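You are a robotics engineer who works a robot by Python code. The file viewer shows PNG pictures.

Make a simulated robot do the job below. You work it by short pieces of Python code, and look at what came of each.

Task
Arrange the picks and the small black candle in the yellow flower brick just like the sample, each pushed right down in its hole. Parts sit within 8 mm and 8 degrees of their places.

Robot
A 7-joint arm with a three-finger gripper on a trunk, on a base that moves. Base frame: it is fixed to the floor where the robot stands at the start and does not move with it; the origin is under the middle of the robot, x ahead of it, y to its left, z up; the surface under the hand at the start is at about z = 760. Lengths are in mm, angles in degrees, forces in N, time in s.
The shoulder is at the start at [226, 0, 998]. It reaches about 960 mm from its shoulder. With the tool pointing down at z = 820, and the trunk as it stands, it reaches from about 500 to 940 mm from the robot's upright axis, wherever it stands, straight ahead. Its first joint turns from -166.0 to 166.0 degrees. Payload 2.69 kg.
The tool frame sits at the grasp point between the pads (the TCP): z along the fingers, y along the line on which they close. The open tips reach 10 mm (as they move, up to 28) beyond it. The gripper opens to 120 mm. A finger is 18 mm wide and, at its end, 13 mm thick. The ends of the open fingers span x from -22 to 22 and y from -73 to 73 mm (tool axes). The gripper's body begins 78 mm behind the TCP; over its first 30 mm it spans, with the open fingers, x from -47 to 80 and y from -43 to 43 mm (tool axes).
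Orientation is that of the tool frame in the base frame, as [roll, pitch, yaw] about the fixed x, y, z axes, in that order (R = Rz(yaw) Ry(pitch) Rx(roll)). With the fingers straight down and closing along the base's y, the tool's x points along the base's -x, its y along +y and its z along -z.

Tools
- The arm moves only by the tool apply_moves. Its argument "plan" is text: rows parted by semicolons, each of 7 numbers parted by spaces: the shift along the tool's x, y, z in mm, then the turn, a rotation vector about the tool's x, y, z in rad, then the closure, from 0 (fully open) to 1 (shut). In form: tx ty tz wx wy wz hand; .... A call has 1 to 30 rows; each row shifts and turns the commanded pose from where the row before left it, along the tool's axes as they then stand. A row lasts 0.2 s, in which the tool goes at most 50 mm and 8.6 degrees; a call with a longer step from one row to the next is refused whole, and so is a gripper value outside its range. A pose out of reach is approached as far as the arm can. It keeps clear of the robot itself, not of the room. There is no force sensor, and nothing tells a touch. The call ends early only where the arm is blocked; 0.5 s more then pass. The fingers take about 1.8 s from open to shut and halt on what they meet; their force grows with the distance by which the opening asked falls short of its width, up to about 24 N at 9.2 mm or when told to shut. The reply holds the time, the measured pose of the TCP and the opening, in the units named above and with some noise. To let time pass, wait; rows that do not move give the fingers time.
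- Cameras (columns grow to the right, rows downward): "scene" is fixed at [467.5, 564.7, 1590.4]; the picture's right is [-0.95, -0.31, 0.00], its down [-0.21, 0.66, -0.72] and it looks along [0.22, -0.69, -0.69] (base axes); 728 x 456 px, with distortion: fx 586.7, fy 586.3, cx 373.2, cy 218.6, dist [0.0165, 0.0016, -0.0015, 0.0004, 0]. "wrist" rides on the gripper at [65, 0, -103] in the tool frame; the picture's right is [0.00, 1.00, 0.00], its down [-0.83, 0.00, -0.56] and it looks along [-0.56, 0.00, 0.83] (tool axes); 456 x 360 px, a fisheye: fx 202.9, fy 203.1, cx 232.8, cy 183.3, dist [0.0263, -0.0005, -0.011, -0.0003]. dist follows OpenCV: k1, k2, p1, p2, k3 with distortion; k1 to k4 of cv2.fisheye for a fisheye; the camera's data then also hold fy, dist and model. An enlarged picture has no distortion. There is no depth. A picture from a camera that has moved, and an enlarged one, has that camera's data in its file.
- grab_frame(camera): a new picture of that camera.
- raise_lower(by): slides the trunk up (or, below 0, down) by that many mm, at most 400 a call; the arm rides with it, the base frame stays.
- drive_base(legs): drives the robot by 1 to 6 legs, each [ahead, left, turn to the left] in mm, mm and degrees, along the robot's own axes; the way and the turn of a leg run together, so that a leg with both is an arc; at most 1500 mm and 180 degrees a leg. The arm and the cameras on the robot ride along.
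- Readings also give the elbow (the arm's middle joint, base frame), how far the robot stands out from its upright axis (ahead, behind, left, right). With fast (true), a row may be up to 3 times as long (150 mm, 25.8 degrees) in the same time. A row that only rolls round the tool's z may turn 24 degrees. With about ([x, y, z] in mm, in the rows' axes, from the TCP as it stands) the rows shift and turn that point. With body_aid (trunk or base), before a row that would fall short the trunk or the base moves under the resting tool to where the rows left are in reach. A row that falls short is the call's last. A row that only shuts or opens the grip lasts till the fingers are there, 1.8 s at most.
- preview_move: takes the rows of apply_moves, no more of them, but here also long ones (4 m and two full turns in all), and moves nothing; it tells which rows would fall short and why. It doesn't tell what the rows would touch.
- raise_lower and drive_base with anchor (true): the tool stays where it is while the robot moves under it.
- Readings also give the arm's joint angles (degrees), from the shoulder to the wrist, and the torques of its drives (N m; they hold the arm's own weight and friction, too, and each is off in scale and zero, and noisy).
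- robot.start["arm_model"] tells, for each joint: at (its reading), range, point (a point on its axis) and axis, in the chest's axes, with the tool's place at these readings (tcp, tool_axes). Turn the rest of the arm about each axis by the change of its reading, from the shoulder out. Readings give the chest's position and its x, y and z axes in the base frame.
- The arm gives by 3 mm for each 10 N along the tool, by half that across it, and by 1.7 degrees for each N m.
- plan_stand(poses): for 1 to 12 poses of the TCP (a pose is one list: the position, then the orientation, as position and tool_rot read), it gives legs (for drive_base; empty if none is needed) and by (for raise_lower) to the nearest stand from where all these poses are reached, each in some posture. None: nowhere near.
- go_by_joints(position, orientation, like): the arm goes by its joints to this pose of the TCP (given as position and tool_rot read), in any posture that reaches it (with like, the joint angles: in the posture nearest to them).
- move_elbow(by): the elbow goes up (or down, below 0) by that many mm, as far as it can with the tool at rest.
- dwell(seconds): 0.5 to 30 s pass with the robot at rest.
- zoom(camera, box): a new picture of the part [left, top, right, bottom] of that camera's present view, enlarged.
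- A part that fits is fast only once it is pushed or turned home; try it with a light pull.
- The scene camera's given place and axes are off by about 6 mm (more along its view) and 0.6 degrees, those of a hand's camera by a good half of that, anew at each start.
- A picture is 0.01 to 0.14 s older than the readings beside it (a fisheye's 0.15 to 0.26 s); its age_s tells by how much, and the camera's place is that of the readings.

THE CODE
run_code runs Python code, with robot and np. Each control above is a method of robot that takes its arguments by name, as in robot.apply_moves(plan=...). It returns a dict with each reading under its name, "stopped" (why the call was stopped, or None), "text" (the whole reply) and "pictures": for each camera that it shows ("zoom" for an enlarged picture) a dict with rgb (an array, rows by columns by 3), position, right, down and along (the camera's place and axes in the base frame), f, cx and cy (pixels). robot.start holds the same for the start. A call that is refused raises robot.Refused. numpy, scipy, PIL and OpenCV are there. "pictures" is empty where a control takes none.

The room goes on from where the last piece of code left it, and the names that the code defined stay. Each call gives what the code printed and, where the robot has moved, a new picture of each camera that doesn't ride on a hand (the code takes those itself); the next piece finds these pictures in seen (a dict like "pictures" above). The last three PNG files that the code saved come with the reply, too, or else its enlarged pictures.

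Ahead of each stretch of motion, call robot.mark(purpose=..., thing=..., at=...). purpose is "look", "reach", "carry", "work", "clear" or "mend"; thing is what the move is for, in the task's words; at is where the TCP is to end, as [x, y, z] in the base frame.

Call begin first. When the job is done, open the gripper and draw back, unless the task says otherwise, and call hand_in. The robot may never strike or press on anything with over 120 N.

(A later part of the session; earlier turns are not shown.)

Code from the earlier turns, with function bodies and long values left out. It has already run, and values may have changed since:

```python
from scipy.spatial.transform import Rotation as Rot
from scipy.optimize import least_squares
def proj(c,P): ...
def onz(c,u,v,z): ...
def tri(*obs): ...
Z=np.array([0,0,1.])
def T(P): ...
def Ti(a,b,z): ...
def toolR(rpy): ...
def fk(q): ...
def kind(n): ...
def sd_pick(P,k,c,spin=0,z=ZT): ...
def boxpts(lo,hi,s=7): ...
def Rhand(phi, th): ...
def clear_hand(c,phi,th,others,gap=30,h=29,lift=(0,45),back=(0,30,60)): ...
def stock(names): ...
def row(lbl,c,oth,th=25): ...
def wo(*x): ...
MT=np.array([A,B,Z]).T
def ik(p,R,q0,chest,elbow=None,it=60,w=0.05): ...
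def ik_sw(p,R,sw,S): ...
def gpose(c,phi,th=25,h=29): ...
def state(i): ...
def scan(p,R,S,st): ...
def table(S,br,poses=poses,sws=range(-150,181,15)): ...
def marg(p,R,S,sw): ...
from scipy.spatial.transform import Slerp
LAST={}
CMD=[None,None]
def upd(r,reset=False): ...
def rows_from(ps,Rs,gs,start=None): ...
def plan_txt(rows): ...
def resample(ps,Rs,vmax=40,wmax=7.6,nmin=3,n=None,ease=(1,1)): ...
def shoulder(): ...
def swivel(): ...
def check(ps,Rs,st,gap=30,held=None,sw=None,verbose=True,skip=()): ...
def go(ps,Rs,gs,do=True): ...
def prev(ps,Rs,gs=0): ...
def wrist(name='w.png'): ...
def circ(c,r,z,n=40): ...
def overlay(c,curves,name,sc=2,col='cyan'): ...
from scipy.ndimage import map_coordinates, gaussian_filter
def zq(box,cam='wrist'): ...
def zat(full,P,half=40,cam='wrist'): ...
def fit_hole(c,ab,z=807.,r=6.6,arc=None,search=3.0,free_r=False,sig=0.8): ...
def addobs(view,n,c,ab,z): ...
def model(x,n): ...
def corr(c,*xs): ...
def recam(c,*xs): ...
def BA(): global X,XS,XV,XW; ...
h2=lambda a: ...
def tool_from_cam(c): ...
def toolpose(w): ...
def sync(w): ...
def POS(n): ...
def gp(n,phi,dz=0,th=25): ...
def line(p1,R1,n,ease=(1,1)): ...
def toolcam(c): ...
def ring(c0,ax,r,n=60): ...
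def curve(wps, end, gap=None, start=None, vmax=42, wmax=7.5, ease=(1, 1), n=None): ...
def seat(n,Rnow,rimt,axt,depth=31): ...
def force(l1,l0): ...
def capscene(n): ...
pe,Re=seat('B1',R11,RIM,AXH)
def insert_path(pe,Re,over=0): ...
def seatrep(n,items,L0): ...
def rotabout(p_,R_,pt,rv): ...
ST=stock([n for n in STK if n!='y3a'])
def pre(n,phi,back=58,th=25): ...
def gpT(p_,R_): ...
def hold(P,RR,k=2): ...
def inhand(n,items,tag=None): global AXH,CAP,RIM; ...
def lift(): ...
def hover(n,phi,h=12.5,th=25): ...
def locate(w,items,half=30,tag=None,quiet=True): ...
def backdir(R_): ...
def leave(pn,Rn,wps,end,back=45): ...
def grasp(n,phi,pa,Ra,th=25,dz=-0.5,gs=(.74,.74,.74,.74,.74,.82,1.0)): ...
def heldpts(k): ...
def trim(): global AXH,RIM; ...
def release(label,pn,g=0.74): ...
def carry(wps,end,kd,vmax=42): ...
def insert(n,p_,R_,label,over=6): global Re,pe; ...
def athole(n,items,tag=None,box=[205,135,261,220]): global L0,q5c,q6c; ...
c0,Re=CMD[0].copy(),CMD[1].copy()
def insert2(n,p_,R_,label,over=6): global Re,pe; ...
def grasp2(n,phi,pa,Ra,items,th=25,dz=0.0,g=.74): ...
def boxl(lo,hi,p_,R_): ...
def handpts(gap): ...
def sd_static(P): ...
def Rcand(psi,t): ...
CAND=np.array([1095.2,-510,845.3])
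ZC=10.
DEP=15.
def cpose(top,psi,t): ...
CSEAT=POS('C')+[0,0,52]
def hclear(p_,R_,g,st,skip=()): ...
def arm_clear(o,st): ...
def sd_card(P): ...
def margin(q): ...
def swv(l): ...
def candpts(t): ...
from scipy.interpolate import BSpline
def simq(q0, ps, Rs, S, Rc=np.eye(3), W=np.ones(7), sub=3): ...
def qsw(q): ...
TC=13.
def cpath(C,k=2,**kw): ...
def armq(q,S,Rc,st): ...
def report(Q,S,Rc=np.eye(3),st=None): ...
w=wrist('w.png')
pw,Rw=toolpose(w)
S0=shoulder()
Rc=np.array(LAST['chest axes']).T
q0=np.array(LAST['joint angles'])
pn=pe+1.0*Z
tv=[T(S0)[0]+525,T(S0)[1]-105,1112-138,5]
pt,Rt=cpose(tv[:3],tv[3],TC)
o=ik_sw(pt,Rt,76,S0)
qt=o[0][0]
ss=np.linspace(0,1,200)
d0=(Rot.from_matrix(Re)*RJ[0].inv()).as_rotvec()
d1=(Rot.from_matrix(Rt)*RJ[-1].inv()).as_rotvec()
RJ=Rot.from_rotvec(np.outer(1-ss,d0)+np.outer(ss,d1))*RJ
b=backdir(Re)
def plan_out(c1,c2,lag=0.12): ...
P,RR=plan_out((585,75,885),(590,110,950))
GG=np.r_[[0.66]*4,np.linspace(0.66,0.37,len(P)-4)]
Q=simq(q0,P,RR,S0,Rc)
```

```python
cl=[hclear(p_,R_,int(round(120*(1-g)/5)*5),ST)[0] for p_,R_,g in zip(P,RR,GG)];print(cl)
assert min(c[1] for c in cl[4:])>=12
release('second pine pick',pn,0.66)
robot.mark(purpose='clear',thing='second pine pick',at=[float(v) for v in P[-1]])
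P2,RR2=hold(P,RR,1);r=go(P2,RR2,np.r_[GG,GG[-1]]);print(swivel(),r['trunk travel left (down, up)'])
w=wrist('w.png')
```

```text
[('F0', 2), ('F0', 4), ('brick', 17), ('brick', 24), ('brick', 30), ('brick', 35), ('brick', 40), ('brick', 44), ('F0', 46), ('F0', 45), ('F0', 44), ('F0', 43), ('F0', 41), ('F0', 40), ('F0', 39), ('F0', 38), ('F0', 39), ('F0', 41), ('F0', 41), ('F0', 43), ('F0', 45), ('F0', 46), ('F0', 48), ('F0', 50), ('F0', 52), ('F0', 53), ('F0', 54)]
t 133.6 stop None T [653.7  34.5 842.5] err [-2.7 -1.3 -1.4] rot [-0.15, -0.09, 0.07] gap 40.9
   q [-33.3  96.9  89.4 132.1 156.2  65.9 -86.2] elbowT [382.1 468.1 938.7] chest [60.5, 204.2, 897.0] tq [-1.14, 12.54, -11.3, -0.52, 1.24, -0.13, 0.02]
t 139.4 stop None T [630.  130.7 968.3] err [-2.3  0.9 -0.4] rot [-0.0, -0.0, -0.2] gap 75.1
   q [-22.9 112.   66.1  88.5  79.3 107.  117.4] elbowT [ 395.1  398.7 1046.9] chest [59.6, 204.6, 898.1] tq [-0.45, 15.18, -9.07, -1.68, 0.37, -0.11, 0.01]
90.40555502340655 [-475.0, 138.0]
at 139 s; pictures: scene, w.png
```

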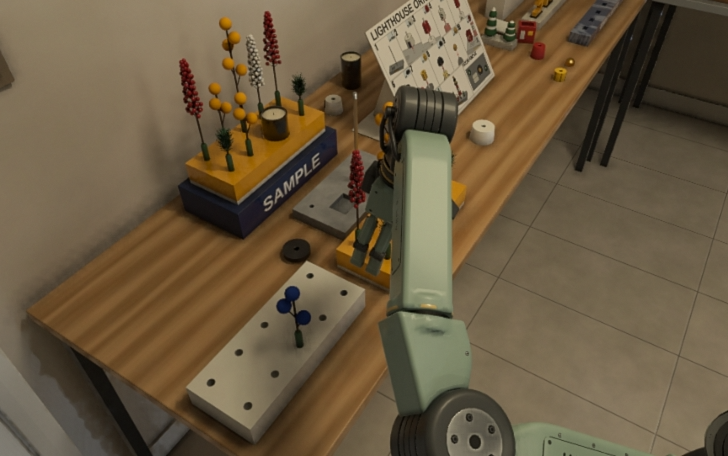

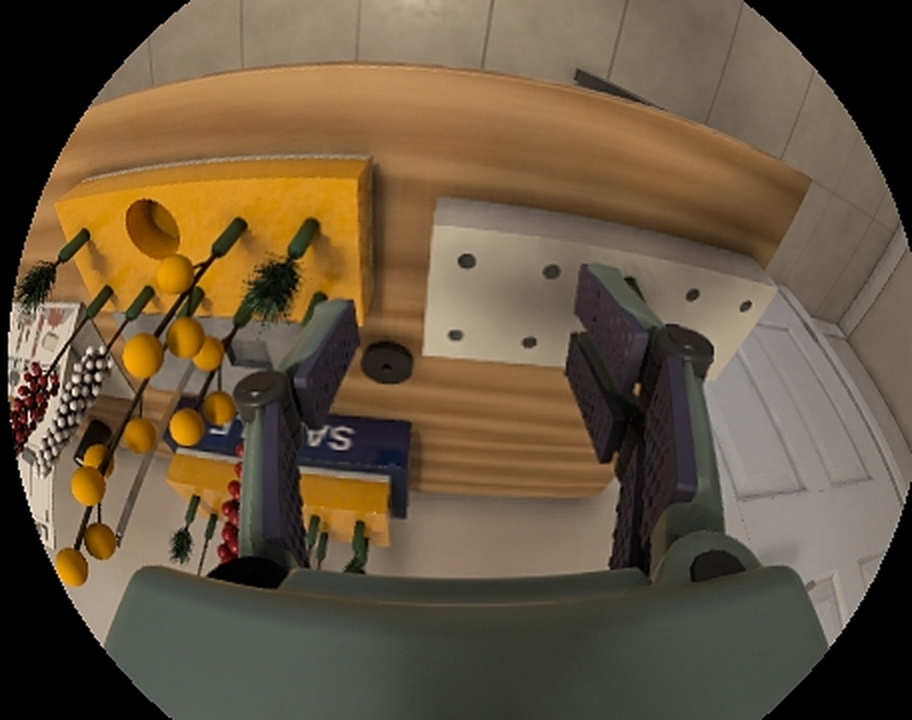

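```python
S0=shoulder();Rc=np.array(LAST['chest axes']).T;q0=np.array(LAST['joint angles'])
D=Ti(460,-480,0)-S0*[1,1,0];up=137
p0,R0=np.array(LAST['position']),toolR(LAST['tool_rot'])
mn=[]
for s in np.linspace(0,1,60):
    sh=D*s+up*Z;mn.append((hclear(p0+sh,R0,75,ST)[0],armq(q0,S0+sh,Rc,ST)))
h_=min((m[0] for m in mn),key=lambda x:x[1]);a_=min(m[1] for m in mn);print('hand',h_,'arm',a_)
assert h_[1]>28 and a_[0]>30
hd=np.radians(LAST['robot x, y, heading'][2]);leg=[float(D[0]*np.cos(hd)+D[1]*np.sin(hd)),float(-D[0]*np.sin(hd)+D[1]*np.cos(hd)),0.];print(leg)
robot.mark(purpose='reach',thing='small black candle',at=[float(v) for v in p0+D+up*Z])
r=robot.raise_lower(by=up);upd(r,True)
assert not r['stopped'] and r['position'][2]>1100
r=robot.drive_base(legs=[leg]);upd(r,True);print(r['text']);print(T(shoulder()),swivel())
w=wrist('w.png')
```

```text
hand ('B2', 37) arm (90.1252630557297, 'B4')
[185.40626424242356, -774.8008213246397, 0.0]
t 141.6 stop None T [ 629.4  130.5 1105.2] err [0. 0. 0.] rot [0.0, 0.0, 0.0] gap 75.1
   q [-22.7 111.4  65.7  88.6  80.  107.5 117. ] elbowT [ 396.9  399.8 1181.1] chest [60.8, 204.0, 1036.3] tq [-0.54, 15.98, -9.74, -1.92, 0.33, 0.05, 0.09]
t 148.3 stop None T [ 988.8 -588.8 1104.6] err [0. 0. 0.] rot [0.0, 0.0, 0.0] gap 75.1
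   q [-22.7 111.4  65.6  88.6  80.  107.5 117. ] elbowT [ 752.7 -321.9 1181.2] chest [241.7, -583.9, 1036.9] tq [-1.35, 15.29, -9.54, -1.96, 0.4, -0.12, 0.0]
clock: 148.3
position: [828.2, -799.0, 1104.6]
tool_rot: [-179.8, 13.2, 172.3]
finger_gap: 75.1
joint angles: [-22.7, 111.4, 65.6, 88.6, 80.0, 107.5, 117.0]
joint torques: [-1.35, 15.29, -9.54, -1.96, 0.4, -0.12, 0.0]
elbow: [659.3, -485.3, 1181.2]
trunk travel left (down, up): [-613.0, 0.0]
robot x, y, heading: [120.6, -586.7, 0.5]
stands out: [743.0, 306.0, 306.0, 306.0]
chest position: [241.7, -583.9, 1036.9]
chest axes: [[1.0, 0.0046, 0.0002], [-0.0046, 1.0, 0.0001], [-0.0002, -0.0001, 1.0]]
[ 465.9 -490.  1036.9] 91.40445034496523
at 148 s; pictures: scene, w.png
```

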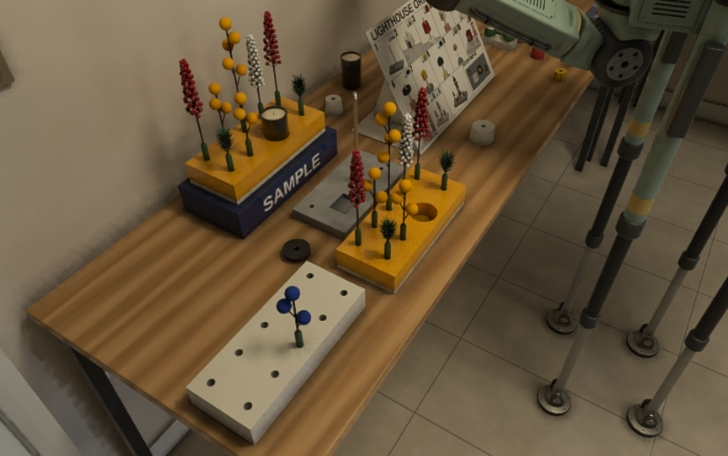

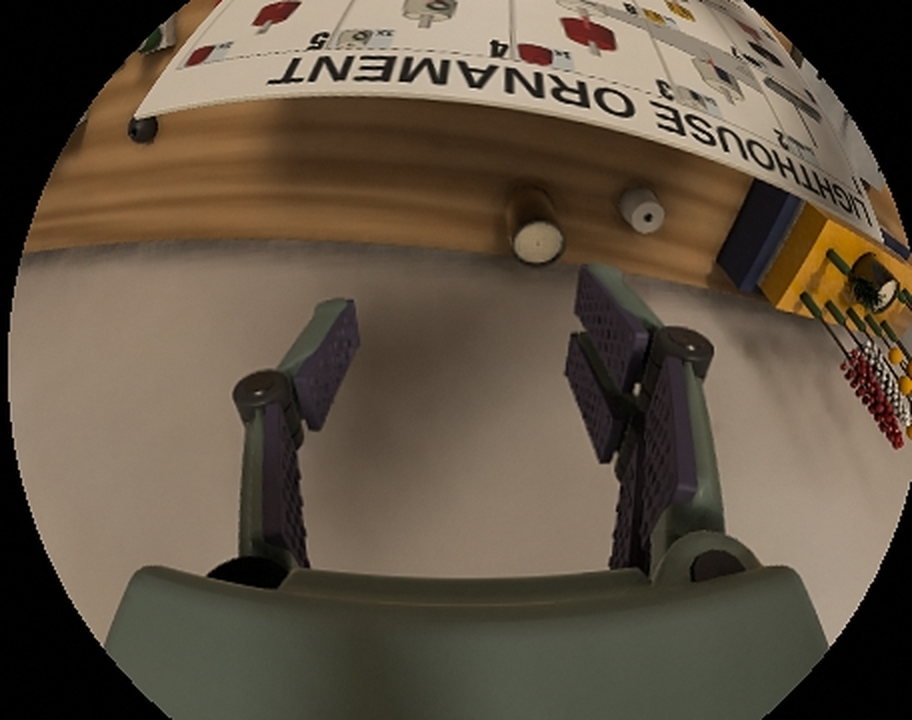

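```python
WA=w;wc=recam(w,XW)
def cyl(ab,r,z): return np.array([Ti(ab[0]+r*np.cos(t),ab[1]+r*np.sin(t),z) for t in np.linspace(0,2*np.pi,60)])
def seg(p,q,n=40): return np.array([Ti(*(np.array(p)*(1-s)+np.array(q)*s)) for s in np.linspace(0,1,n)])
cu=[cyl(CAND,27.2,845.3),cyl(CAND,27.2,760),seg((937,-320,1029),(937,-738,1029)),seg((1162,-100,760),(1162,-1000,760)),cyl((1066,-378),22,799)]
overlay(wc,cu,'w.png',3)
zA=zat(wc,MT@(CAND-[0,0,30]),32);overlay(recam(zA,XW),cu[:2],'z.png',2)
zs=zat(recam(s,XS) if isinstance(s,dict) else recam(seen['scene'],XS),MT@(CAND-[0,0,40]),40,'scene');overlay(recam(zs,XS),cu[:2],'z2.png',2)
```

```text
at 148 s; pictures: w.png, z.png, z2.png
```

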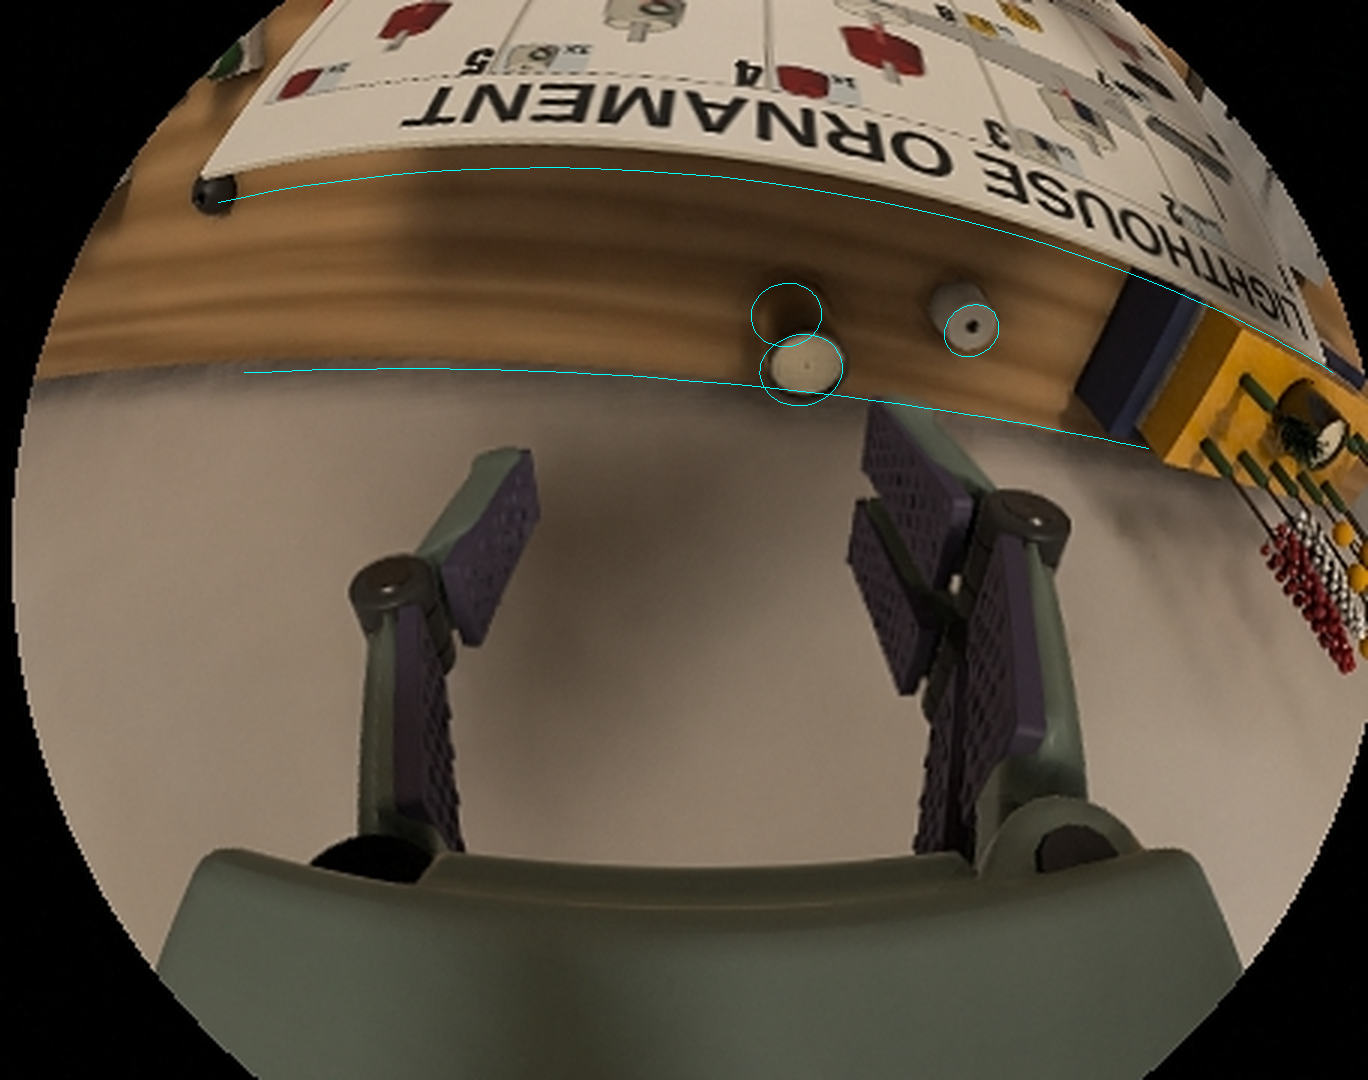

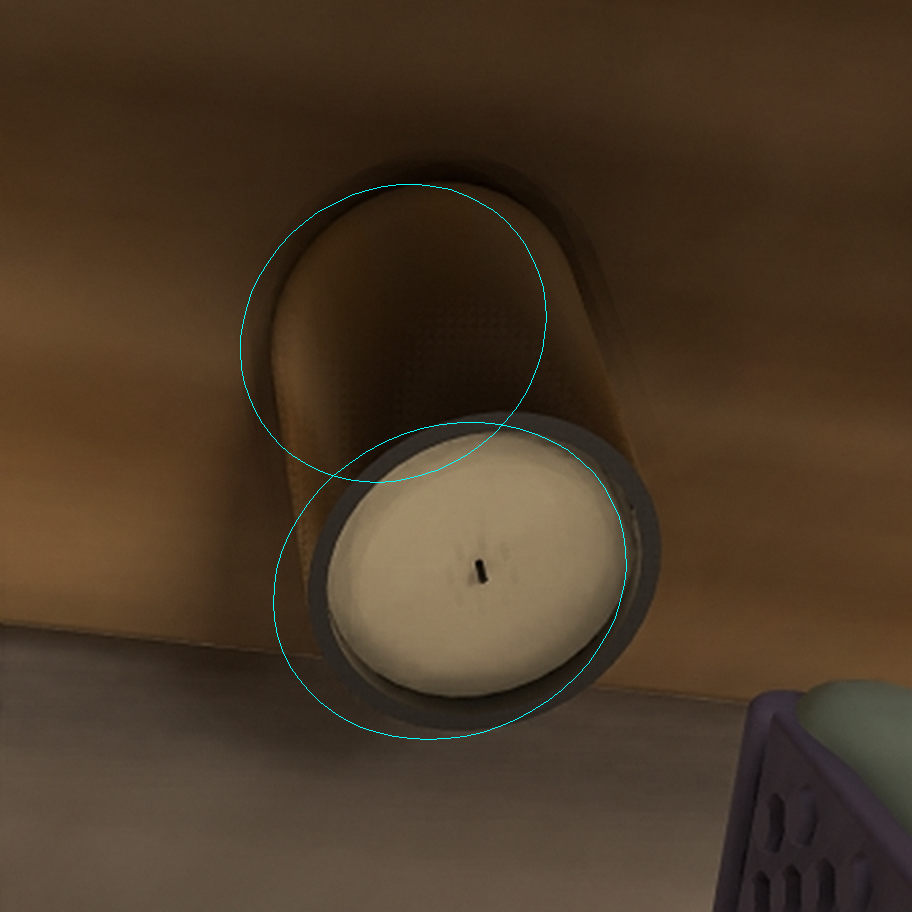

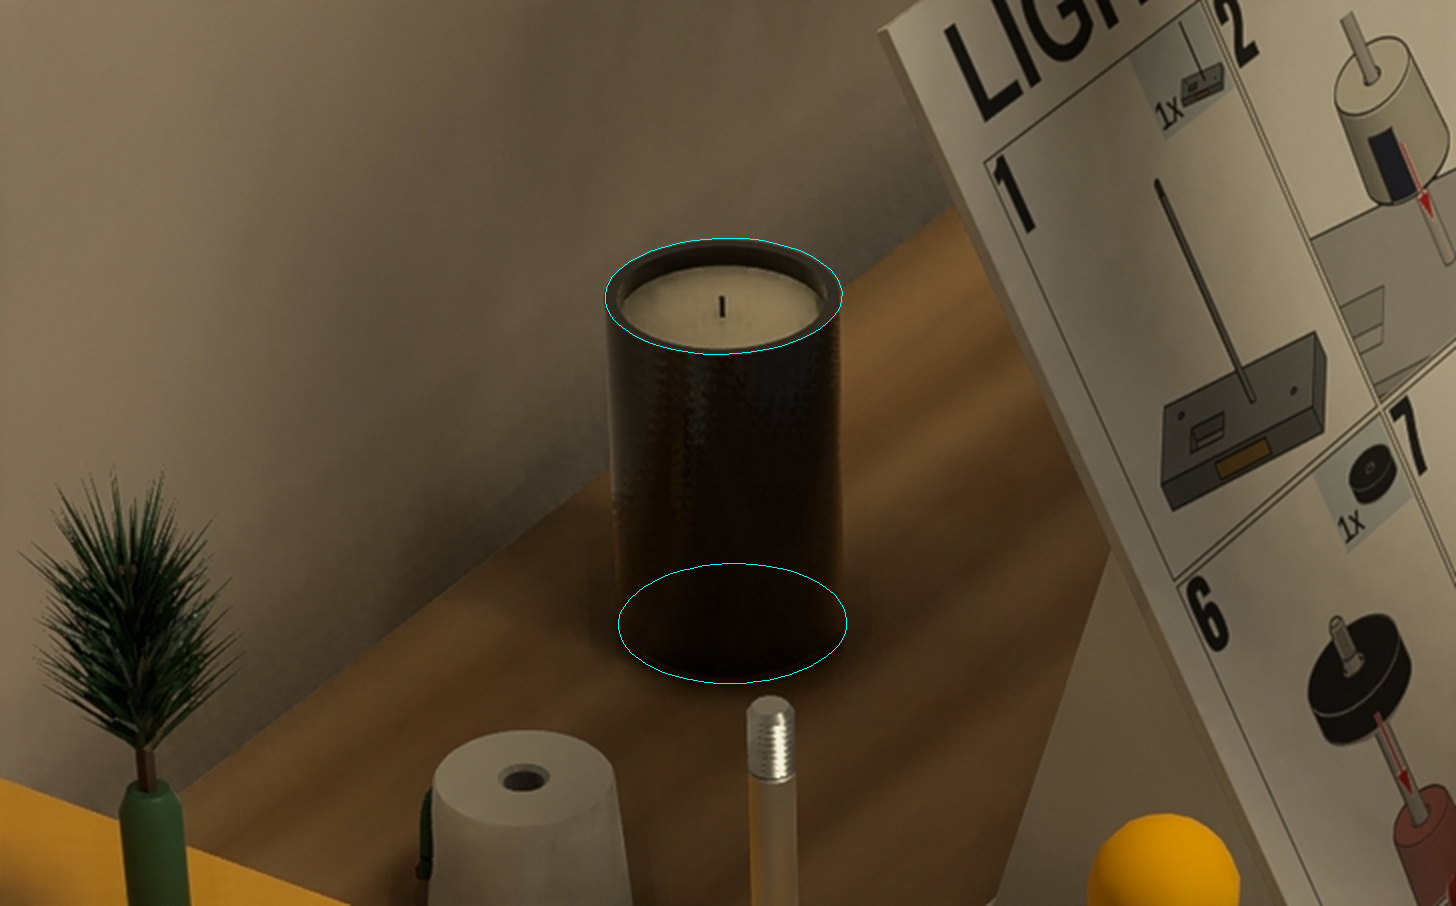

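```python
zw=recam(zA,XW);zsc=recam(zs,XS)
Pc,e=tri((zw,485/2,569/2),(zsc,724/2,296/2));print(T(Pc),e,T(onz(zw,485/2,569/2,845.3)))
for uv in ((203,178),(560,146),(900,180),(1325,365)): print(T(onz(wc,uv[0]/3,uv[1]/3,1029)))
CAND2=T(onz(zw,485/2,569/2,845.3))
S0=shoulder();Rc=np.array(LAST['chest axes']).T;q0=np.array(LAST['joint angles'])
sync(WA);print(T(CMD[0]))
def topof(p_,R_):
    Rt=MT.T@R_;return np.r_[T(p_+ZC*R_[:,2])+DEP*Z,np.degrees(np.arctan2(-Rt[1,0],-Rt[0,0]))]
c0=topof(*CMD);print(c0)
PSI=3
hov=CAND2+[0,0,70]
P,RR=cpath([c0,[1088,-520,1108,PSI],[*CAND2[:2],1010,PSI],[*hov,PSI]],vmax=36)
# blend the small start offset in orientation
dR=(Rot.from_matrix(CMD[1])*Rot.from_matrix(cpose(c0[:3],c0[3],TC)[1]).inv()).as_rotvec();print(np.degrees(dR))
check(P,RR,ST,gap=75,sw=92);Q=simq(q0,P,RR,S0,Rc);print(len(P),report(Q,S0,Rc),Q[-1].round())
for sw in (100,90,80,70,60,50,45,40):
    o=ik_sw(P[-1],RR[-1],sw,S0);o2=ik_sw(*cpose(CAND2,PSI,TC),sw,S0);print(sw,o[0][0].round(),T(o[1]),arm_clear(o,ST),'| grasp',o2[0][0].round(),arm_clear(o2,ST))
prev(P,RR,.37)
```

```text
[1091.  -505.4  847.7] [0.9, 0.9] [1091.3 -505.1  845.3]
[ 928.1 -742.3 1029. ]
[ 931.3 -627.9 1029. ]
[ 930.1 -540.4 1029. ]
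[ 936.1 -327.7 1029. ]
[ 989.3 -587.4 1106.1]
[ 991.6 -587.1 1111.3    5.7]
[-0.1 -0.2 -0. ]
clear: [(('arm', 'B4'), (20.6, 10)), (('hand', 'card'), (34.5, 9))]
11 sw 91..94 arm 15 B4@10 qmin [-27, 94, 66, 72, 81, 92, 119] qmax [-21, 111, 80, 87, 96, 107, 137] [-27.  94.  80.  85.  96.  92. 133.]
100 [-27.  91.  76.  85. 100.  95. 134.] [ 764.4 -286.2 1051.2] (9.572235701640196, 'B4') | grasp [-28.  86.  80.  87. 105.  90. 133.] (-28.797001378707645, 'card')
90 [-28.  98.  83.  85.  93.  89. 133.] [ 757.9 -282.7 1088.2] (25.10150220925577, 'B4') | grasp [-28.  92.  88.  87.  97.  84. 131.] (-11.078019032511136, 'card')
80 [-28. 104.  90.  85.  85.  82. 133.] [ 751.1 -285.8 1125.2] (53.988423892991875, 'B4') | grasp [-28.  99.  95.  87.  90.  77. 131.] (5.548743614666456, 'card')
70 [-28. 111.  98.  85.  78.  75. 134.] [ 744.4 -295.3 1161. ] (71.82216427687126, 'wall') | grasp [-27. 106. 103.  87.  83.  70. 131.] (19.602225730208033, 'card')
60 [-26. 118. 106.  85.  70.  69. 136.] [ 737.8 -311.1 1194.7] (71.82216427687126, 'wall') | grasp [-25. 113. 111.  87.  75.  63. 133.] (30.384588938293845, 'card')
50 [-23. 124. 115.  85.  61.  63. 139.] [ 731.7 -332.5 1225.1] (71.82216427687126, 'wall') | grasp [-22. 119. 119.  87.  66.  57. 135.] (38.18262130693654, 'card')
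45 [-22. 127. 120.  85.  56.  60. 141.] [ 728.8 -345.2 1238.8] (71.82216427687126, 'wall') | grasp [-20. 122. 124.  87.  62.  54. 137.] (40.92833977770799, 'card')
40 [-19. 130. 125.  85.  51.  57. 143.] [ 726.1 -359.  1251.3] (71.82216427687126, 'wall') | grasp [-17. 125. 129.  87.  57.  51. 139.] (43.096135664660494, 'card')
rows 11 max 32.1 0.7
every row is in reach
at 148 s; pictures: scene
```

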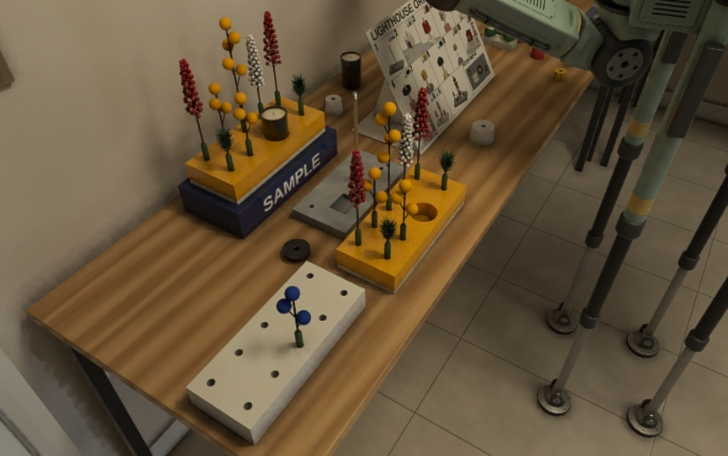

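```python
hov=CAND2+[0,0,118]
P,RR=cpath([c0,[1088,-515,1100,PSI],[*hov,PSI]],vmax=36)
check(P,RR,ST,gap=75,sw=95);Q=simq(q0,P,RR,S0,Rc);print(len(P),report(Q,S0,Rc),Q[-1].round())
for sw in (65,60,55):
    o=ik_sw(P[-1],RR[-1],sw,S0);print(sw,o[0][0].round(),T(o[1]))
robot.mark(purpose='reach',thing='small black candle',at=[float(v) for v in cpose(CAND2,PSI,TC)[0]])
r=go(P,RR,.37);print(swivel())
ez=ik_sw(P[-1],RR[-1],57,shoulder())[1][2];by=float(ez-r['elbow'][2]);print('by',by)
r=robot.move_elbow(by=by);upd(r);print(r['text'],swivel())
w=wrist('w.png')
```

```text
clear: []
9 sw 91..94 arm 36 B4@8 qmin [-26, 98, 66, 78, 81, 95, 119] qmax [-23, 111, 77, 87, 93, 107, 135] [-26.  98.  77.  82.  93.  95. 134.]
65 [-27. 117.  99.  82.  70.  76. 137.] [ 734.5 -308.7 1197.7]
60 [-26. 121. 103.  82.  66.  73. 138.] [ 730.1 -317.  1213.3]
55 [-25. 124. 108.  82.  62.  70. 140.] [ 725.8 -326.7 1228.2]
t 150.5 stop None T [1085.4 -506.9  958.4] err [-3.6 -1.7  0.4] rot [0.1, -0.1, -0.38] gap 75.1
   q [-26.4  98.8  77.4  82.7  92.2  94.7 134.2] elbowT [ 759.7 -287.6 1101.2] chest [241.9, -584.0, 1036.9] tq [-0.98, 18.21, -11.07, -0.3, 0.37, -0.21, -0.01]
93.10811708891019
by 121.24250334020871
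t 151.8 stop None T [1085.2 -507.5  958.6] err [-3.9 -2.3  0.6] rot [0.1, -0.1, -0.28] gap 75.1
   q [-26.2 121.3 103.4  82.7  65.7  72.7 138.4] elbowT [ 727.7 -317.7 1213.8] chest [243.1, -583.9, 1034.7] tq [-1.5, 16.9, -9.26, -4.0, 0.25, -0.05, 0.1]
clock: 151.8
position: [940.6, -741.9, 958.6]
tool_rot: [179.9, 13.1, 169.5]
finger_gap: 75.1
joint angles: [-26.2, 121.3, 103.4, 82.7, 65.7, 72.7, 138.4]
joint torques: [-1.5, 16.9, -9.26, -4.0, 0.25, -0.05, 0.1]
elbow: [635.9, -475.5, 1213.8]
trunk travel left (down, up): [-613.0, 0.0]
robot x, y, heading: [120.6, -586.9, 0.5]
stands out: [860.0, 306.0, 306.0, 306.0]
chest position: [243.1, -583.9, 1034.7]
chest axes: [[1.0, 0.0046, 0.0003], [-0.0046, 1.0, 0.0002], [-0.0003, -0.0002, 1.0]] 59.6051189363725
at 152 s; pictures: scene, w.png
```

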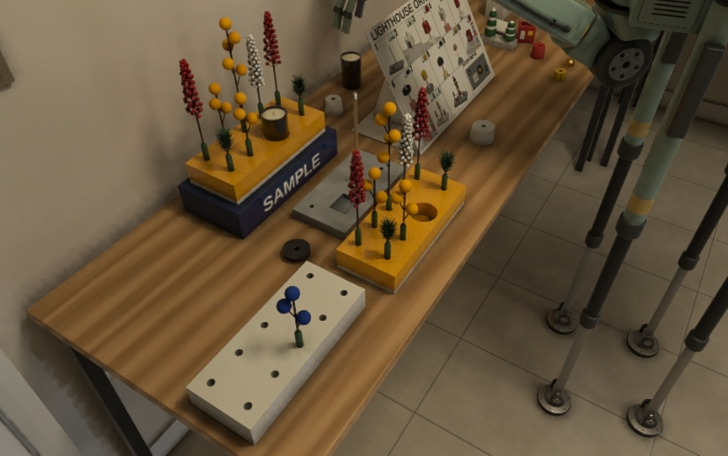

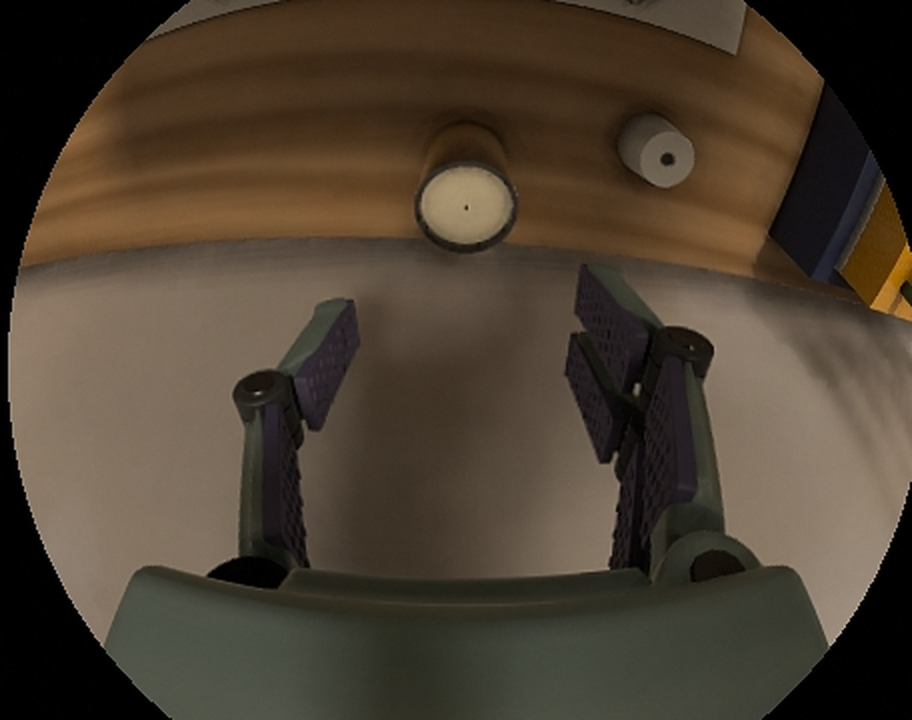

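```python
WB=w;wc=recam(w,XW)
zB=zat(wc,MT@(CAND2-[0,0,15]),42);zb=recam(zB,XW)
overlay(zb,[cyl(CAND2,27.2,845.3),cyl(CAND2,27.2,760)],'z.png',2)
print(T(toolpose(w)[0]),T(CMD[0]))
```

```text
[1088.1 -506.2  957.5] [1089.1 -505.2  958. ]
at 152 s; pictures: z.png
```

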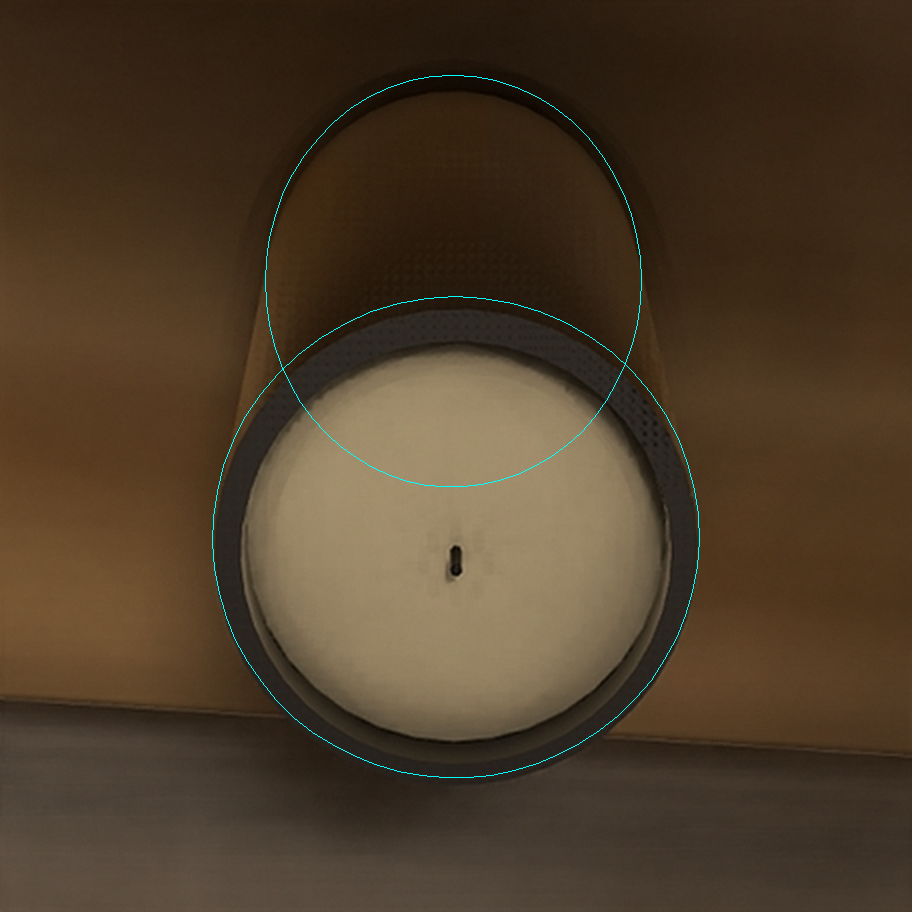

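```python
CAND3=CAND2+[1.1,0,0]
sync(WB);pg,Rg=cpose(CAND3,PSI,TC)
P,RR=line(pg,Rg,7);S0=shoulder();Rc=np.array(LAST['chest axes']).T;q0=np.array(LAST['joint angles'])
check(P,RR,ST,gap=75,sw=66);Q=simq(q0,P,RR,S0,Rc);print(report(Q,S0,Rc))
P,RR=hold(P,RR,1)
robot.mark(purpose='reach',thing='small black candle',at=[float(v) for v in pg])
r=go(P,RR,.37);print(swivel(),armq(np.array(r['joint angles']),shoulder(),Rc,ST))
w=wrist(None);WC=w;wc=recam(w,XW);print(T(toolpose(w)[0]),T(pg))
overlay(wc,[cyl(CAND3,26.9,845.3),cyl(CAND3,26.9,760)],'w.png',3)
zC=zat(wc,MT@(CAND3-[0,0,15]),80);overlay(recam(zC,XW),[cyl(CAND3,26.9,845.3),cyl(CAND3,26.9,760)],'z.png',2)
```

```text
clear: [(('arm', 'card'), (24.3, 6)), (('hand', 'card'), (34.4, 2))]
sw 59..58 arm 31 card@6 qmin [-26, 113, 104, 83, 66, 63, 133] qmax [-25, 121, 111, 87, 74, 72, 138]
t 153.4 stop None T [1089.6 -507.9  840.4] err [-0.6 -2.7  0.4] rot [0.1, 0.0, -0.38] gap 75.1
   q [-26.7 106.6 102.9  86.8  82.3  69.8 131.7] elbowT [ 755.7 -290.5 1135.7] chest [243.4, -583.8, 1035.2] tq [-0.93, 19.05, -10.63, -1.97, 0.39, -0.27, 0.06]
68.32003677680657 (21.015327625726854, 'card')
[1091.4 -507.1  840.6] [1090.2 -505.2  840. ]
at 153 s; pictures: scene, w.png, z.png
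```

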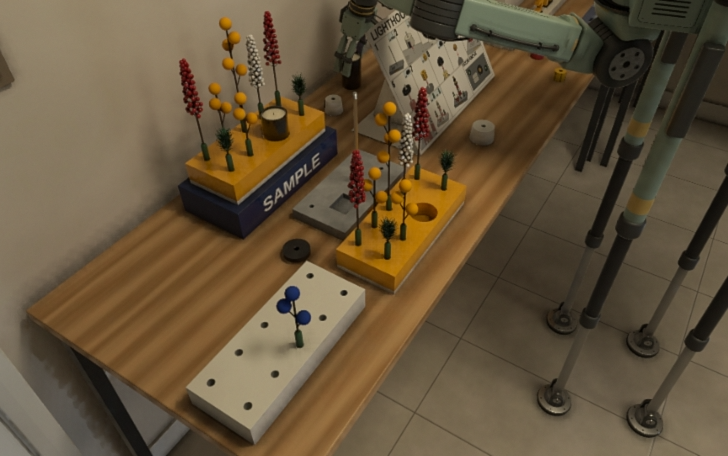

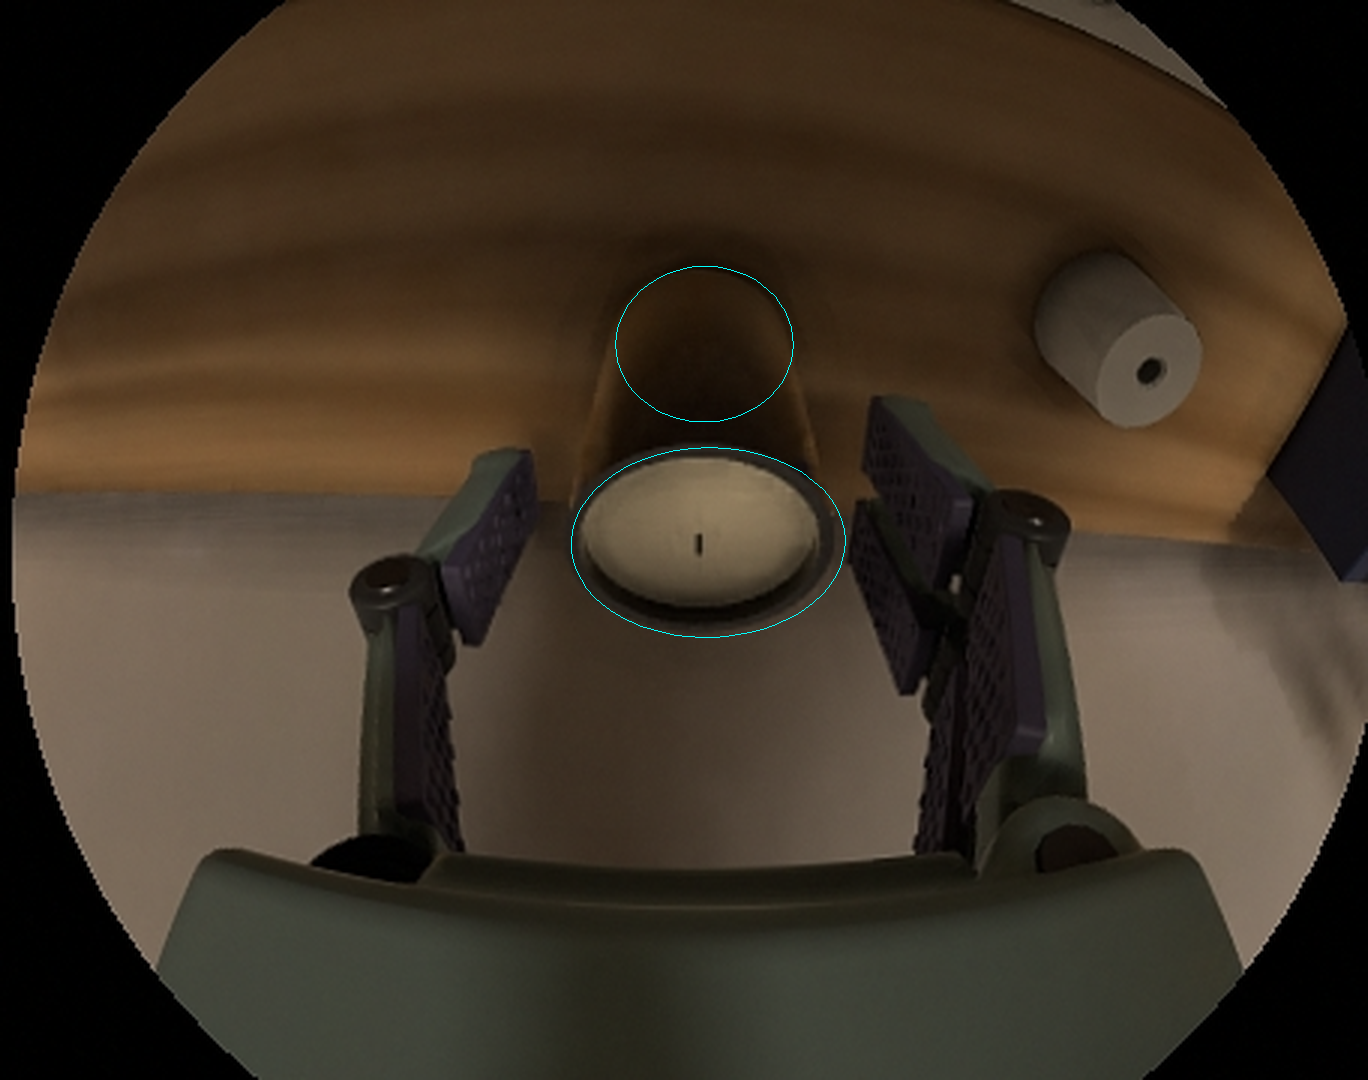

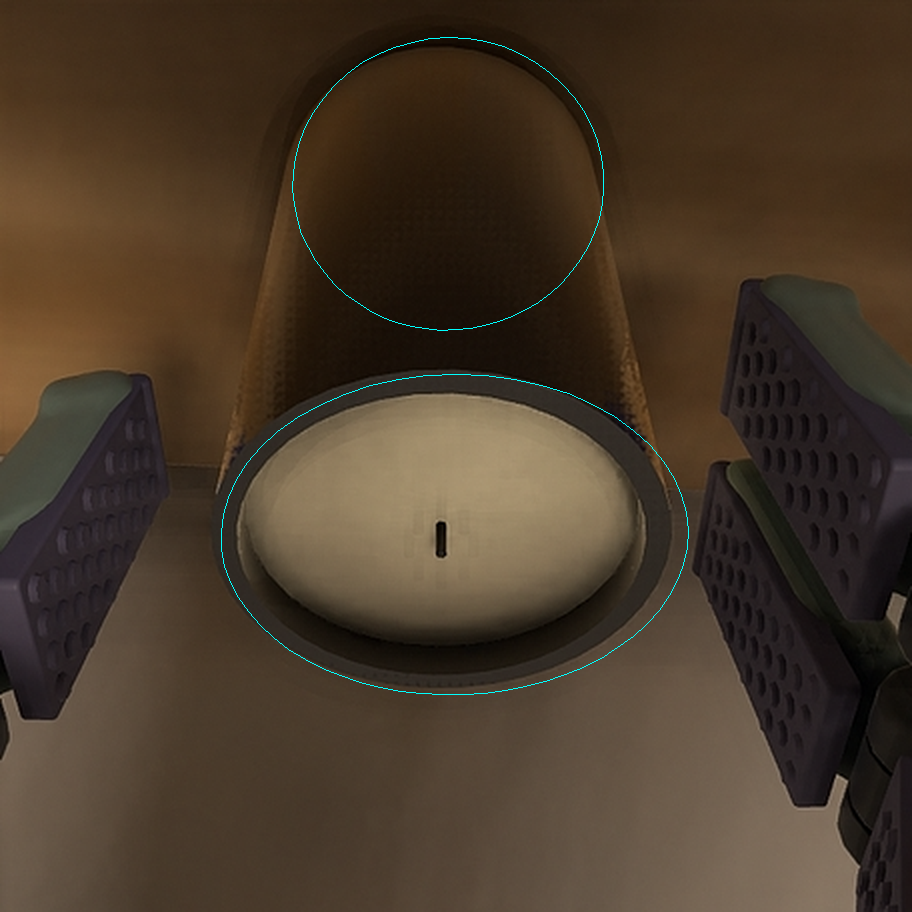

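```python
def edge_pts(c,curves3,s_px=10,sig=1.0):
    # curves3: list of (N,3) world curves; returns image edge points found along the normals
    g=np.stack([gaussian_filter(np.log(c['rgb'][...,k].astype(float)+12),sig) for k in range(3)],-1);out=[]
    for cu in curves3:
        uv=proj(c,cu);tn=np.gradient(uv,axis=0);tn/=np.linalg.norm(tn,axis=1)[:,None];nn=np.c_[tn[:,1],-tn[:,0]]
        ts=np.arange(-s_px,s_px+.01,.25);pts=[]
        for p_,n_ in zip(uv,nn):
            X=p_+ts[:,None]*n_;v=np.stack([map_coordinates(g[...,k],[X[:,1],X[:,0]],order=1,mode='nearest') for k in range(3)],1)
            d=np.linalg.norm(np.gradient(gaussian_filter(v,(2,0)),axis=0),axis=1);k=d.argmax();pts.append(np.r_[X[k],d[k] if 0<k<len(ts)-1 else 0])
        out.append(np.array(pts))
    return out
def cand_curves(c,top,ax,r,H,rin=3.3,arc=65):
    ax=ax/np.linalg.norm(ax);v=c['position']-top;e1=v-ax*(v@ax);dist=np.linalg.norm(e1);e1/=dist;e2=np.cross(ax,e1)
    ci=lambda cen,r,an:cen+r*(np.outer(np.cos(an),e1)+np.outer(np.sin(an),e2))
    al=np.arccos(r/dist);hs=np.linspace(22,H-8,25)
    return [ci(top,r,np.linspace(-np.pi,np.pi,80)),ci(top-H*ax,r,np.radians(np.linspace(-arc,arc,40)))]+[ci(top,r,np.array([s*al]))-np.outer(hs,ax) for s in (1,-1)]
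def cdist(c,cu,pts):
    uv=proj(c,cu);a=uv[:-1];d=np.diff(uv,axis=0);L=np.linalg.norm(d,axis=1);d=d/L[:,None]
    X=pts[:,None,:2]-a[None];t=np.clip((X*d).sum(-1),0,L);k=np.linalg.norm(X-t[...,None]*d,axis=-1).argmin(1)
    Xk=X[np.arange(len(pts)),k];return Xk[:,0]*d[k,1]-Xk[:,1]*d[k,0]
def fitc(c,f,x0,use=(0,1,2,3),steps=(7,3.5,2.5)):
    x=np.array(x0,float)
    for s_ in steps:
        E=edge_pts(c,f(x),s_)
        res=lambda x:np.concatenate([cdist(c,cu,e[e[:,2]>0]) for i,(cu,e) in enumerate(zip(f(x),E)) if i in use])
        o=least_squares(res,x,loss='cauchy',f_scale=0.7);x=o.x
    return x,np.median(np.abs(o.fun))
w=wrist(None);WC=w;wc=recam(w,XW);u,v=proj(wc,MT@(CAND3-[0,0,15]));BOX=[u-80,v-80,u+80,v+80]
zC=zq(BOX);zc_=recam(zC,XW);print(T(toolpose(w)[0]))
for nm,c,x0 in (('C',zc_,[1091.8,-506.3,844.5,26.3]),('B',zb,[1092.4,-505.1,845.3,26.9])):
    f=lambda x:cand_curves(c,Ti(*x[:3]),Z,x[3],x[2]-760)
    x,m=fitc(c,f,x0);print(nm,x.round(2).tolist(),m.round(2));overlay(c,f(x),'z%s.png'%nm,2)
    if nm=='C':XC=x
```

```text
[1091.4 -507.1  840.6]
C [1094.17, -506.61, 842.61, 27.22] 0.04
B [1092.4, -505.1, 845.3, 26.9] 1.0
at 153 s; pictures: zC.png, zB.png
```

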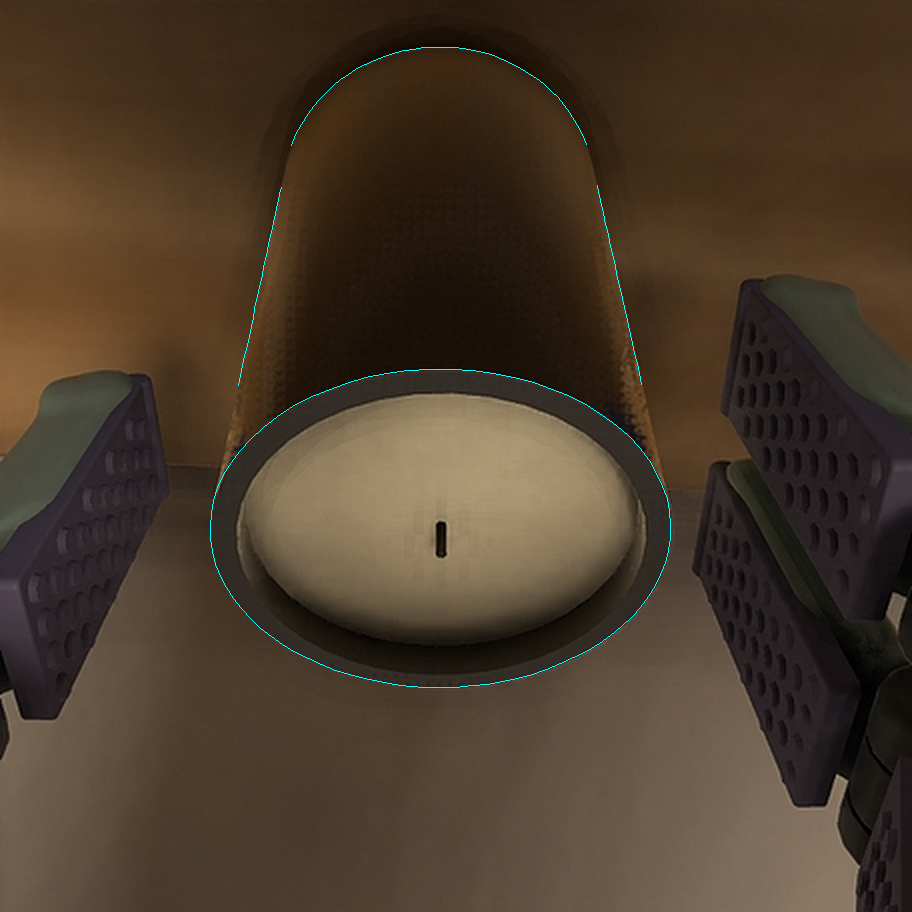

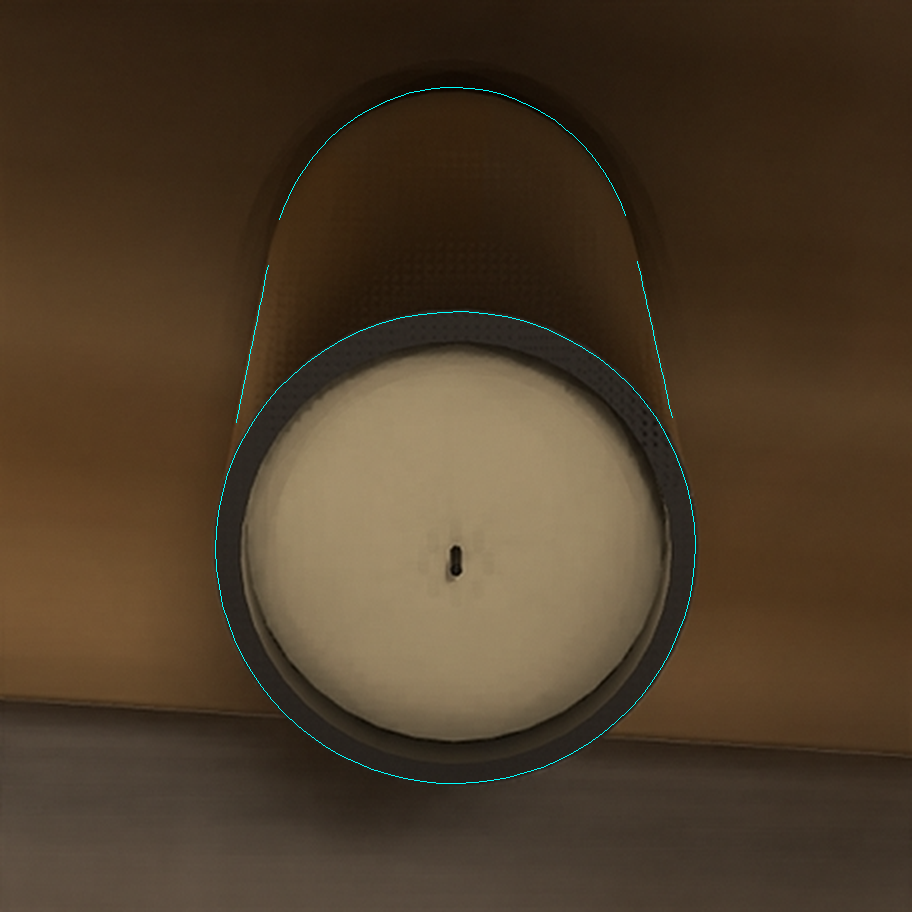

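```python
pw,Rw=toolpose(WC);CT0=Rw.T@(Ti(*XC[:3])-pw);CA0=Rw.T@Z;RCAND=27.22;HCAND=82.6;print('top in tool',CT0.round(2).tolist(),CA0.round(3).tolist())
def candset(ct,ca):
    e1=np.cross(ca,[0,1,0]);e1/=np.linalg.norm(e1);e2=np.cross(ca,e1);an=np.linspace(0,2*np.pi,36,endpoint=False)
    return np.array([ct-h*ca+r*(np.cos(a)*e1+np.sin(a)*e2) for a in an for h,r in [(h,RCAND) for h in np.linspace(0,HCAND,12)]+[(HCAND,9),(HCAND,18)]])
CP=candset(CT0,CA0)
sync(WC);c0=topof(*CMD);print(c0)
S0=shoulder();Rc=np.array(LAST['chest axes']).T;q0=np.array(LAST['joint angles'])
for end in ([990,-490,1148,5],[900,-470,1148,5]):
    P,RR=cpath([c0,[c0[0],c0[1],960,c0[3]],[1088,-505,1150,4],end],vmax=38)
    check(P[2:],RR[2:],ST,gap=55,held=CP,sw=75);Q=simq(q0,P,RR,S0,Rc);print(len(P),report(Q,S0,Rc),Q[-1].round());prev(P,RR,1)
```

```text
top in tool [-3.15, 0.32, -1.39] [-0.223, 0.0, -0.975]
[1093.7 -506.9  845.8    2.9]
clear: []
12 sw 69..76 arm 28 card@0 qmin [-39, 107, 72, 70, 66, 70, 132] qmax [-25, 124, 102, 86, 82, 99, 142] [-39. 124.  72.  86.  66.  99. 133.]
rows 12 max 36.7 0.4
every row is in reach
clear: [(('held', 'card'), (29.9, 8))]
14 sw 69..76 arm 28 card@0 qmin [-54, 107, 60, 72, 60, 71, 127] qmax [-25, 124, 102, 102, 82, 99, 141] [-54. 123.  60. 102.  60.  99. 127.]
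rows 14 max 37.3 0.3
every row is in reach
at 153 s; pictures: scene
```

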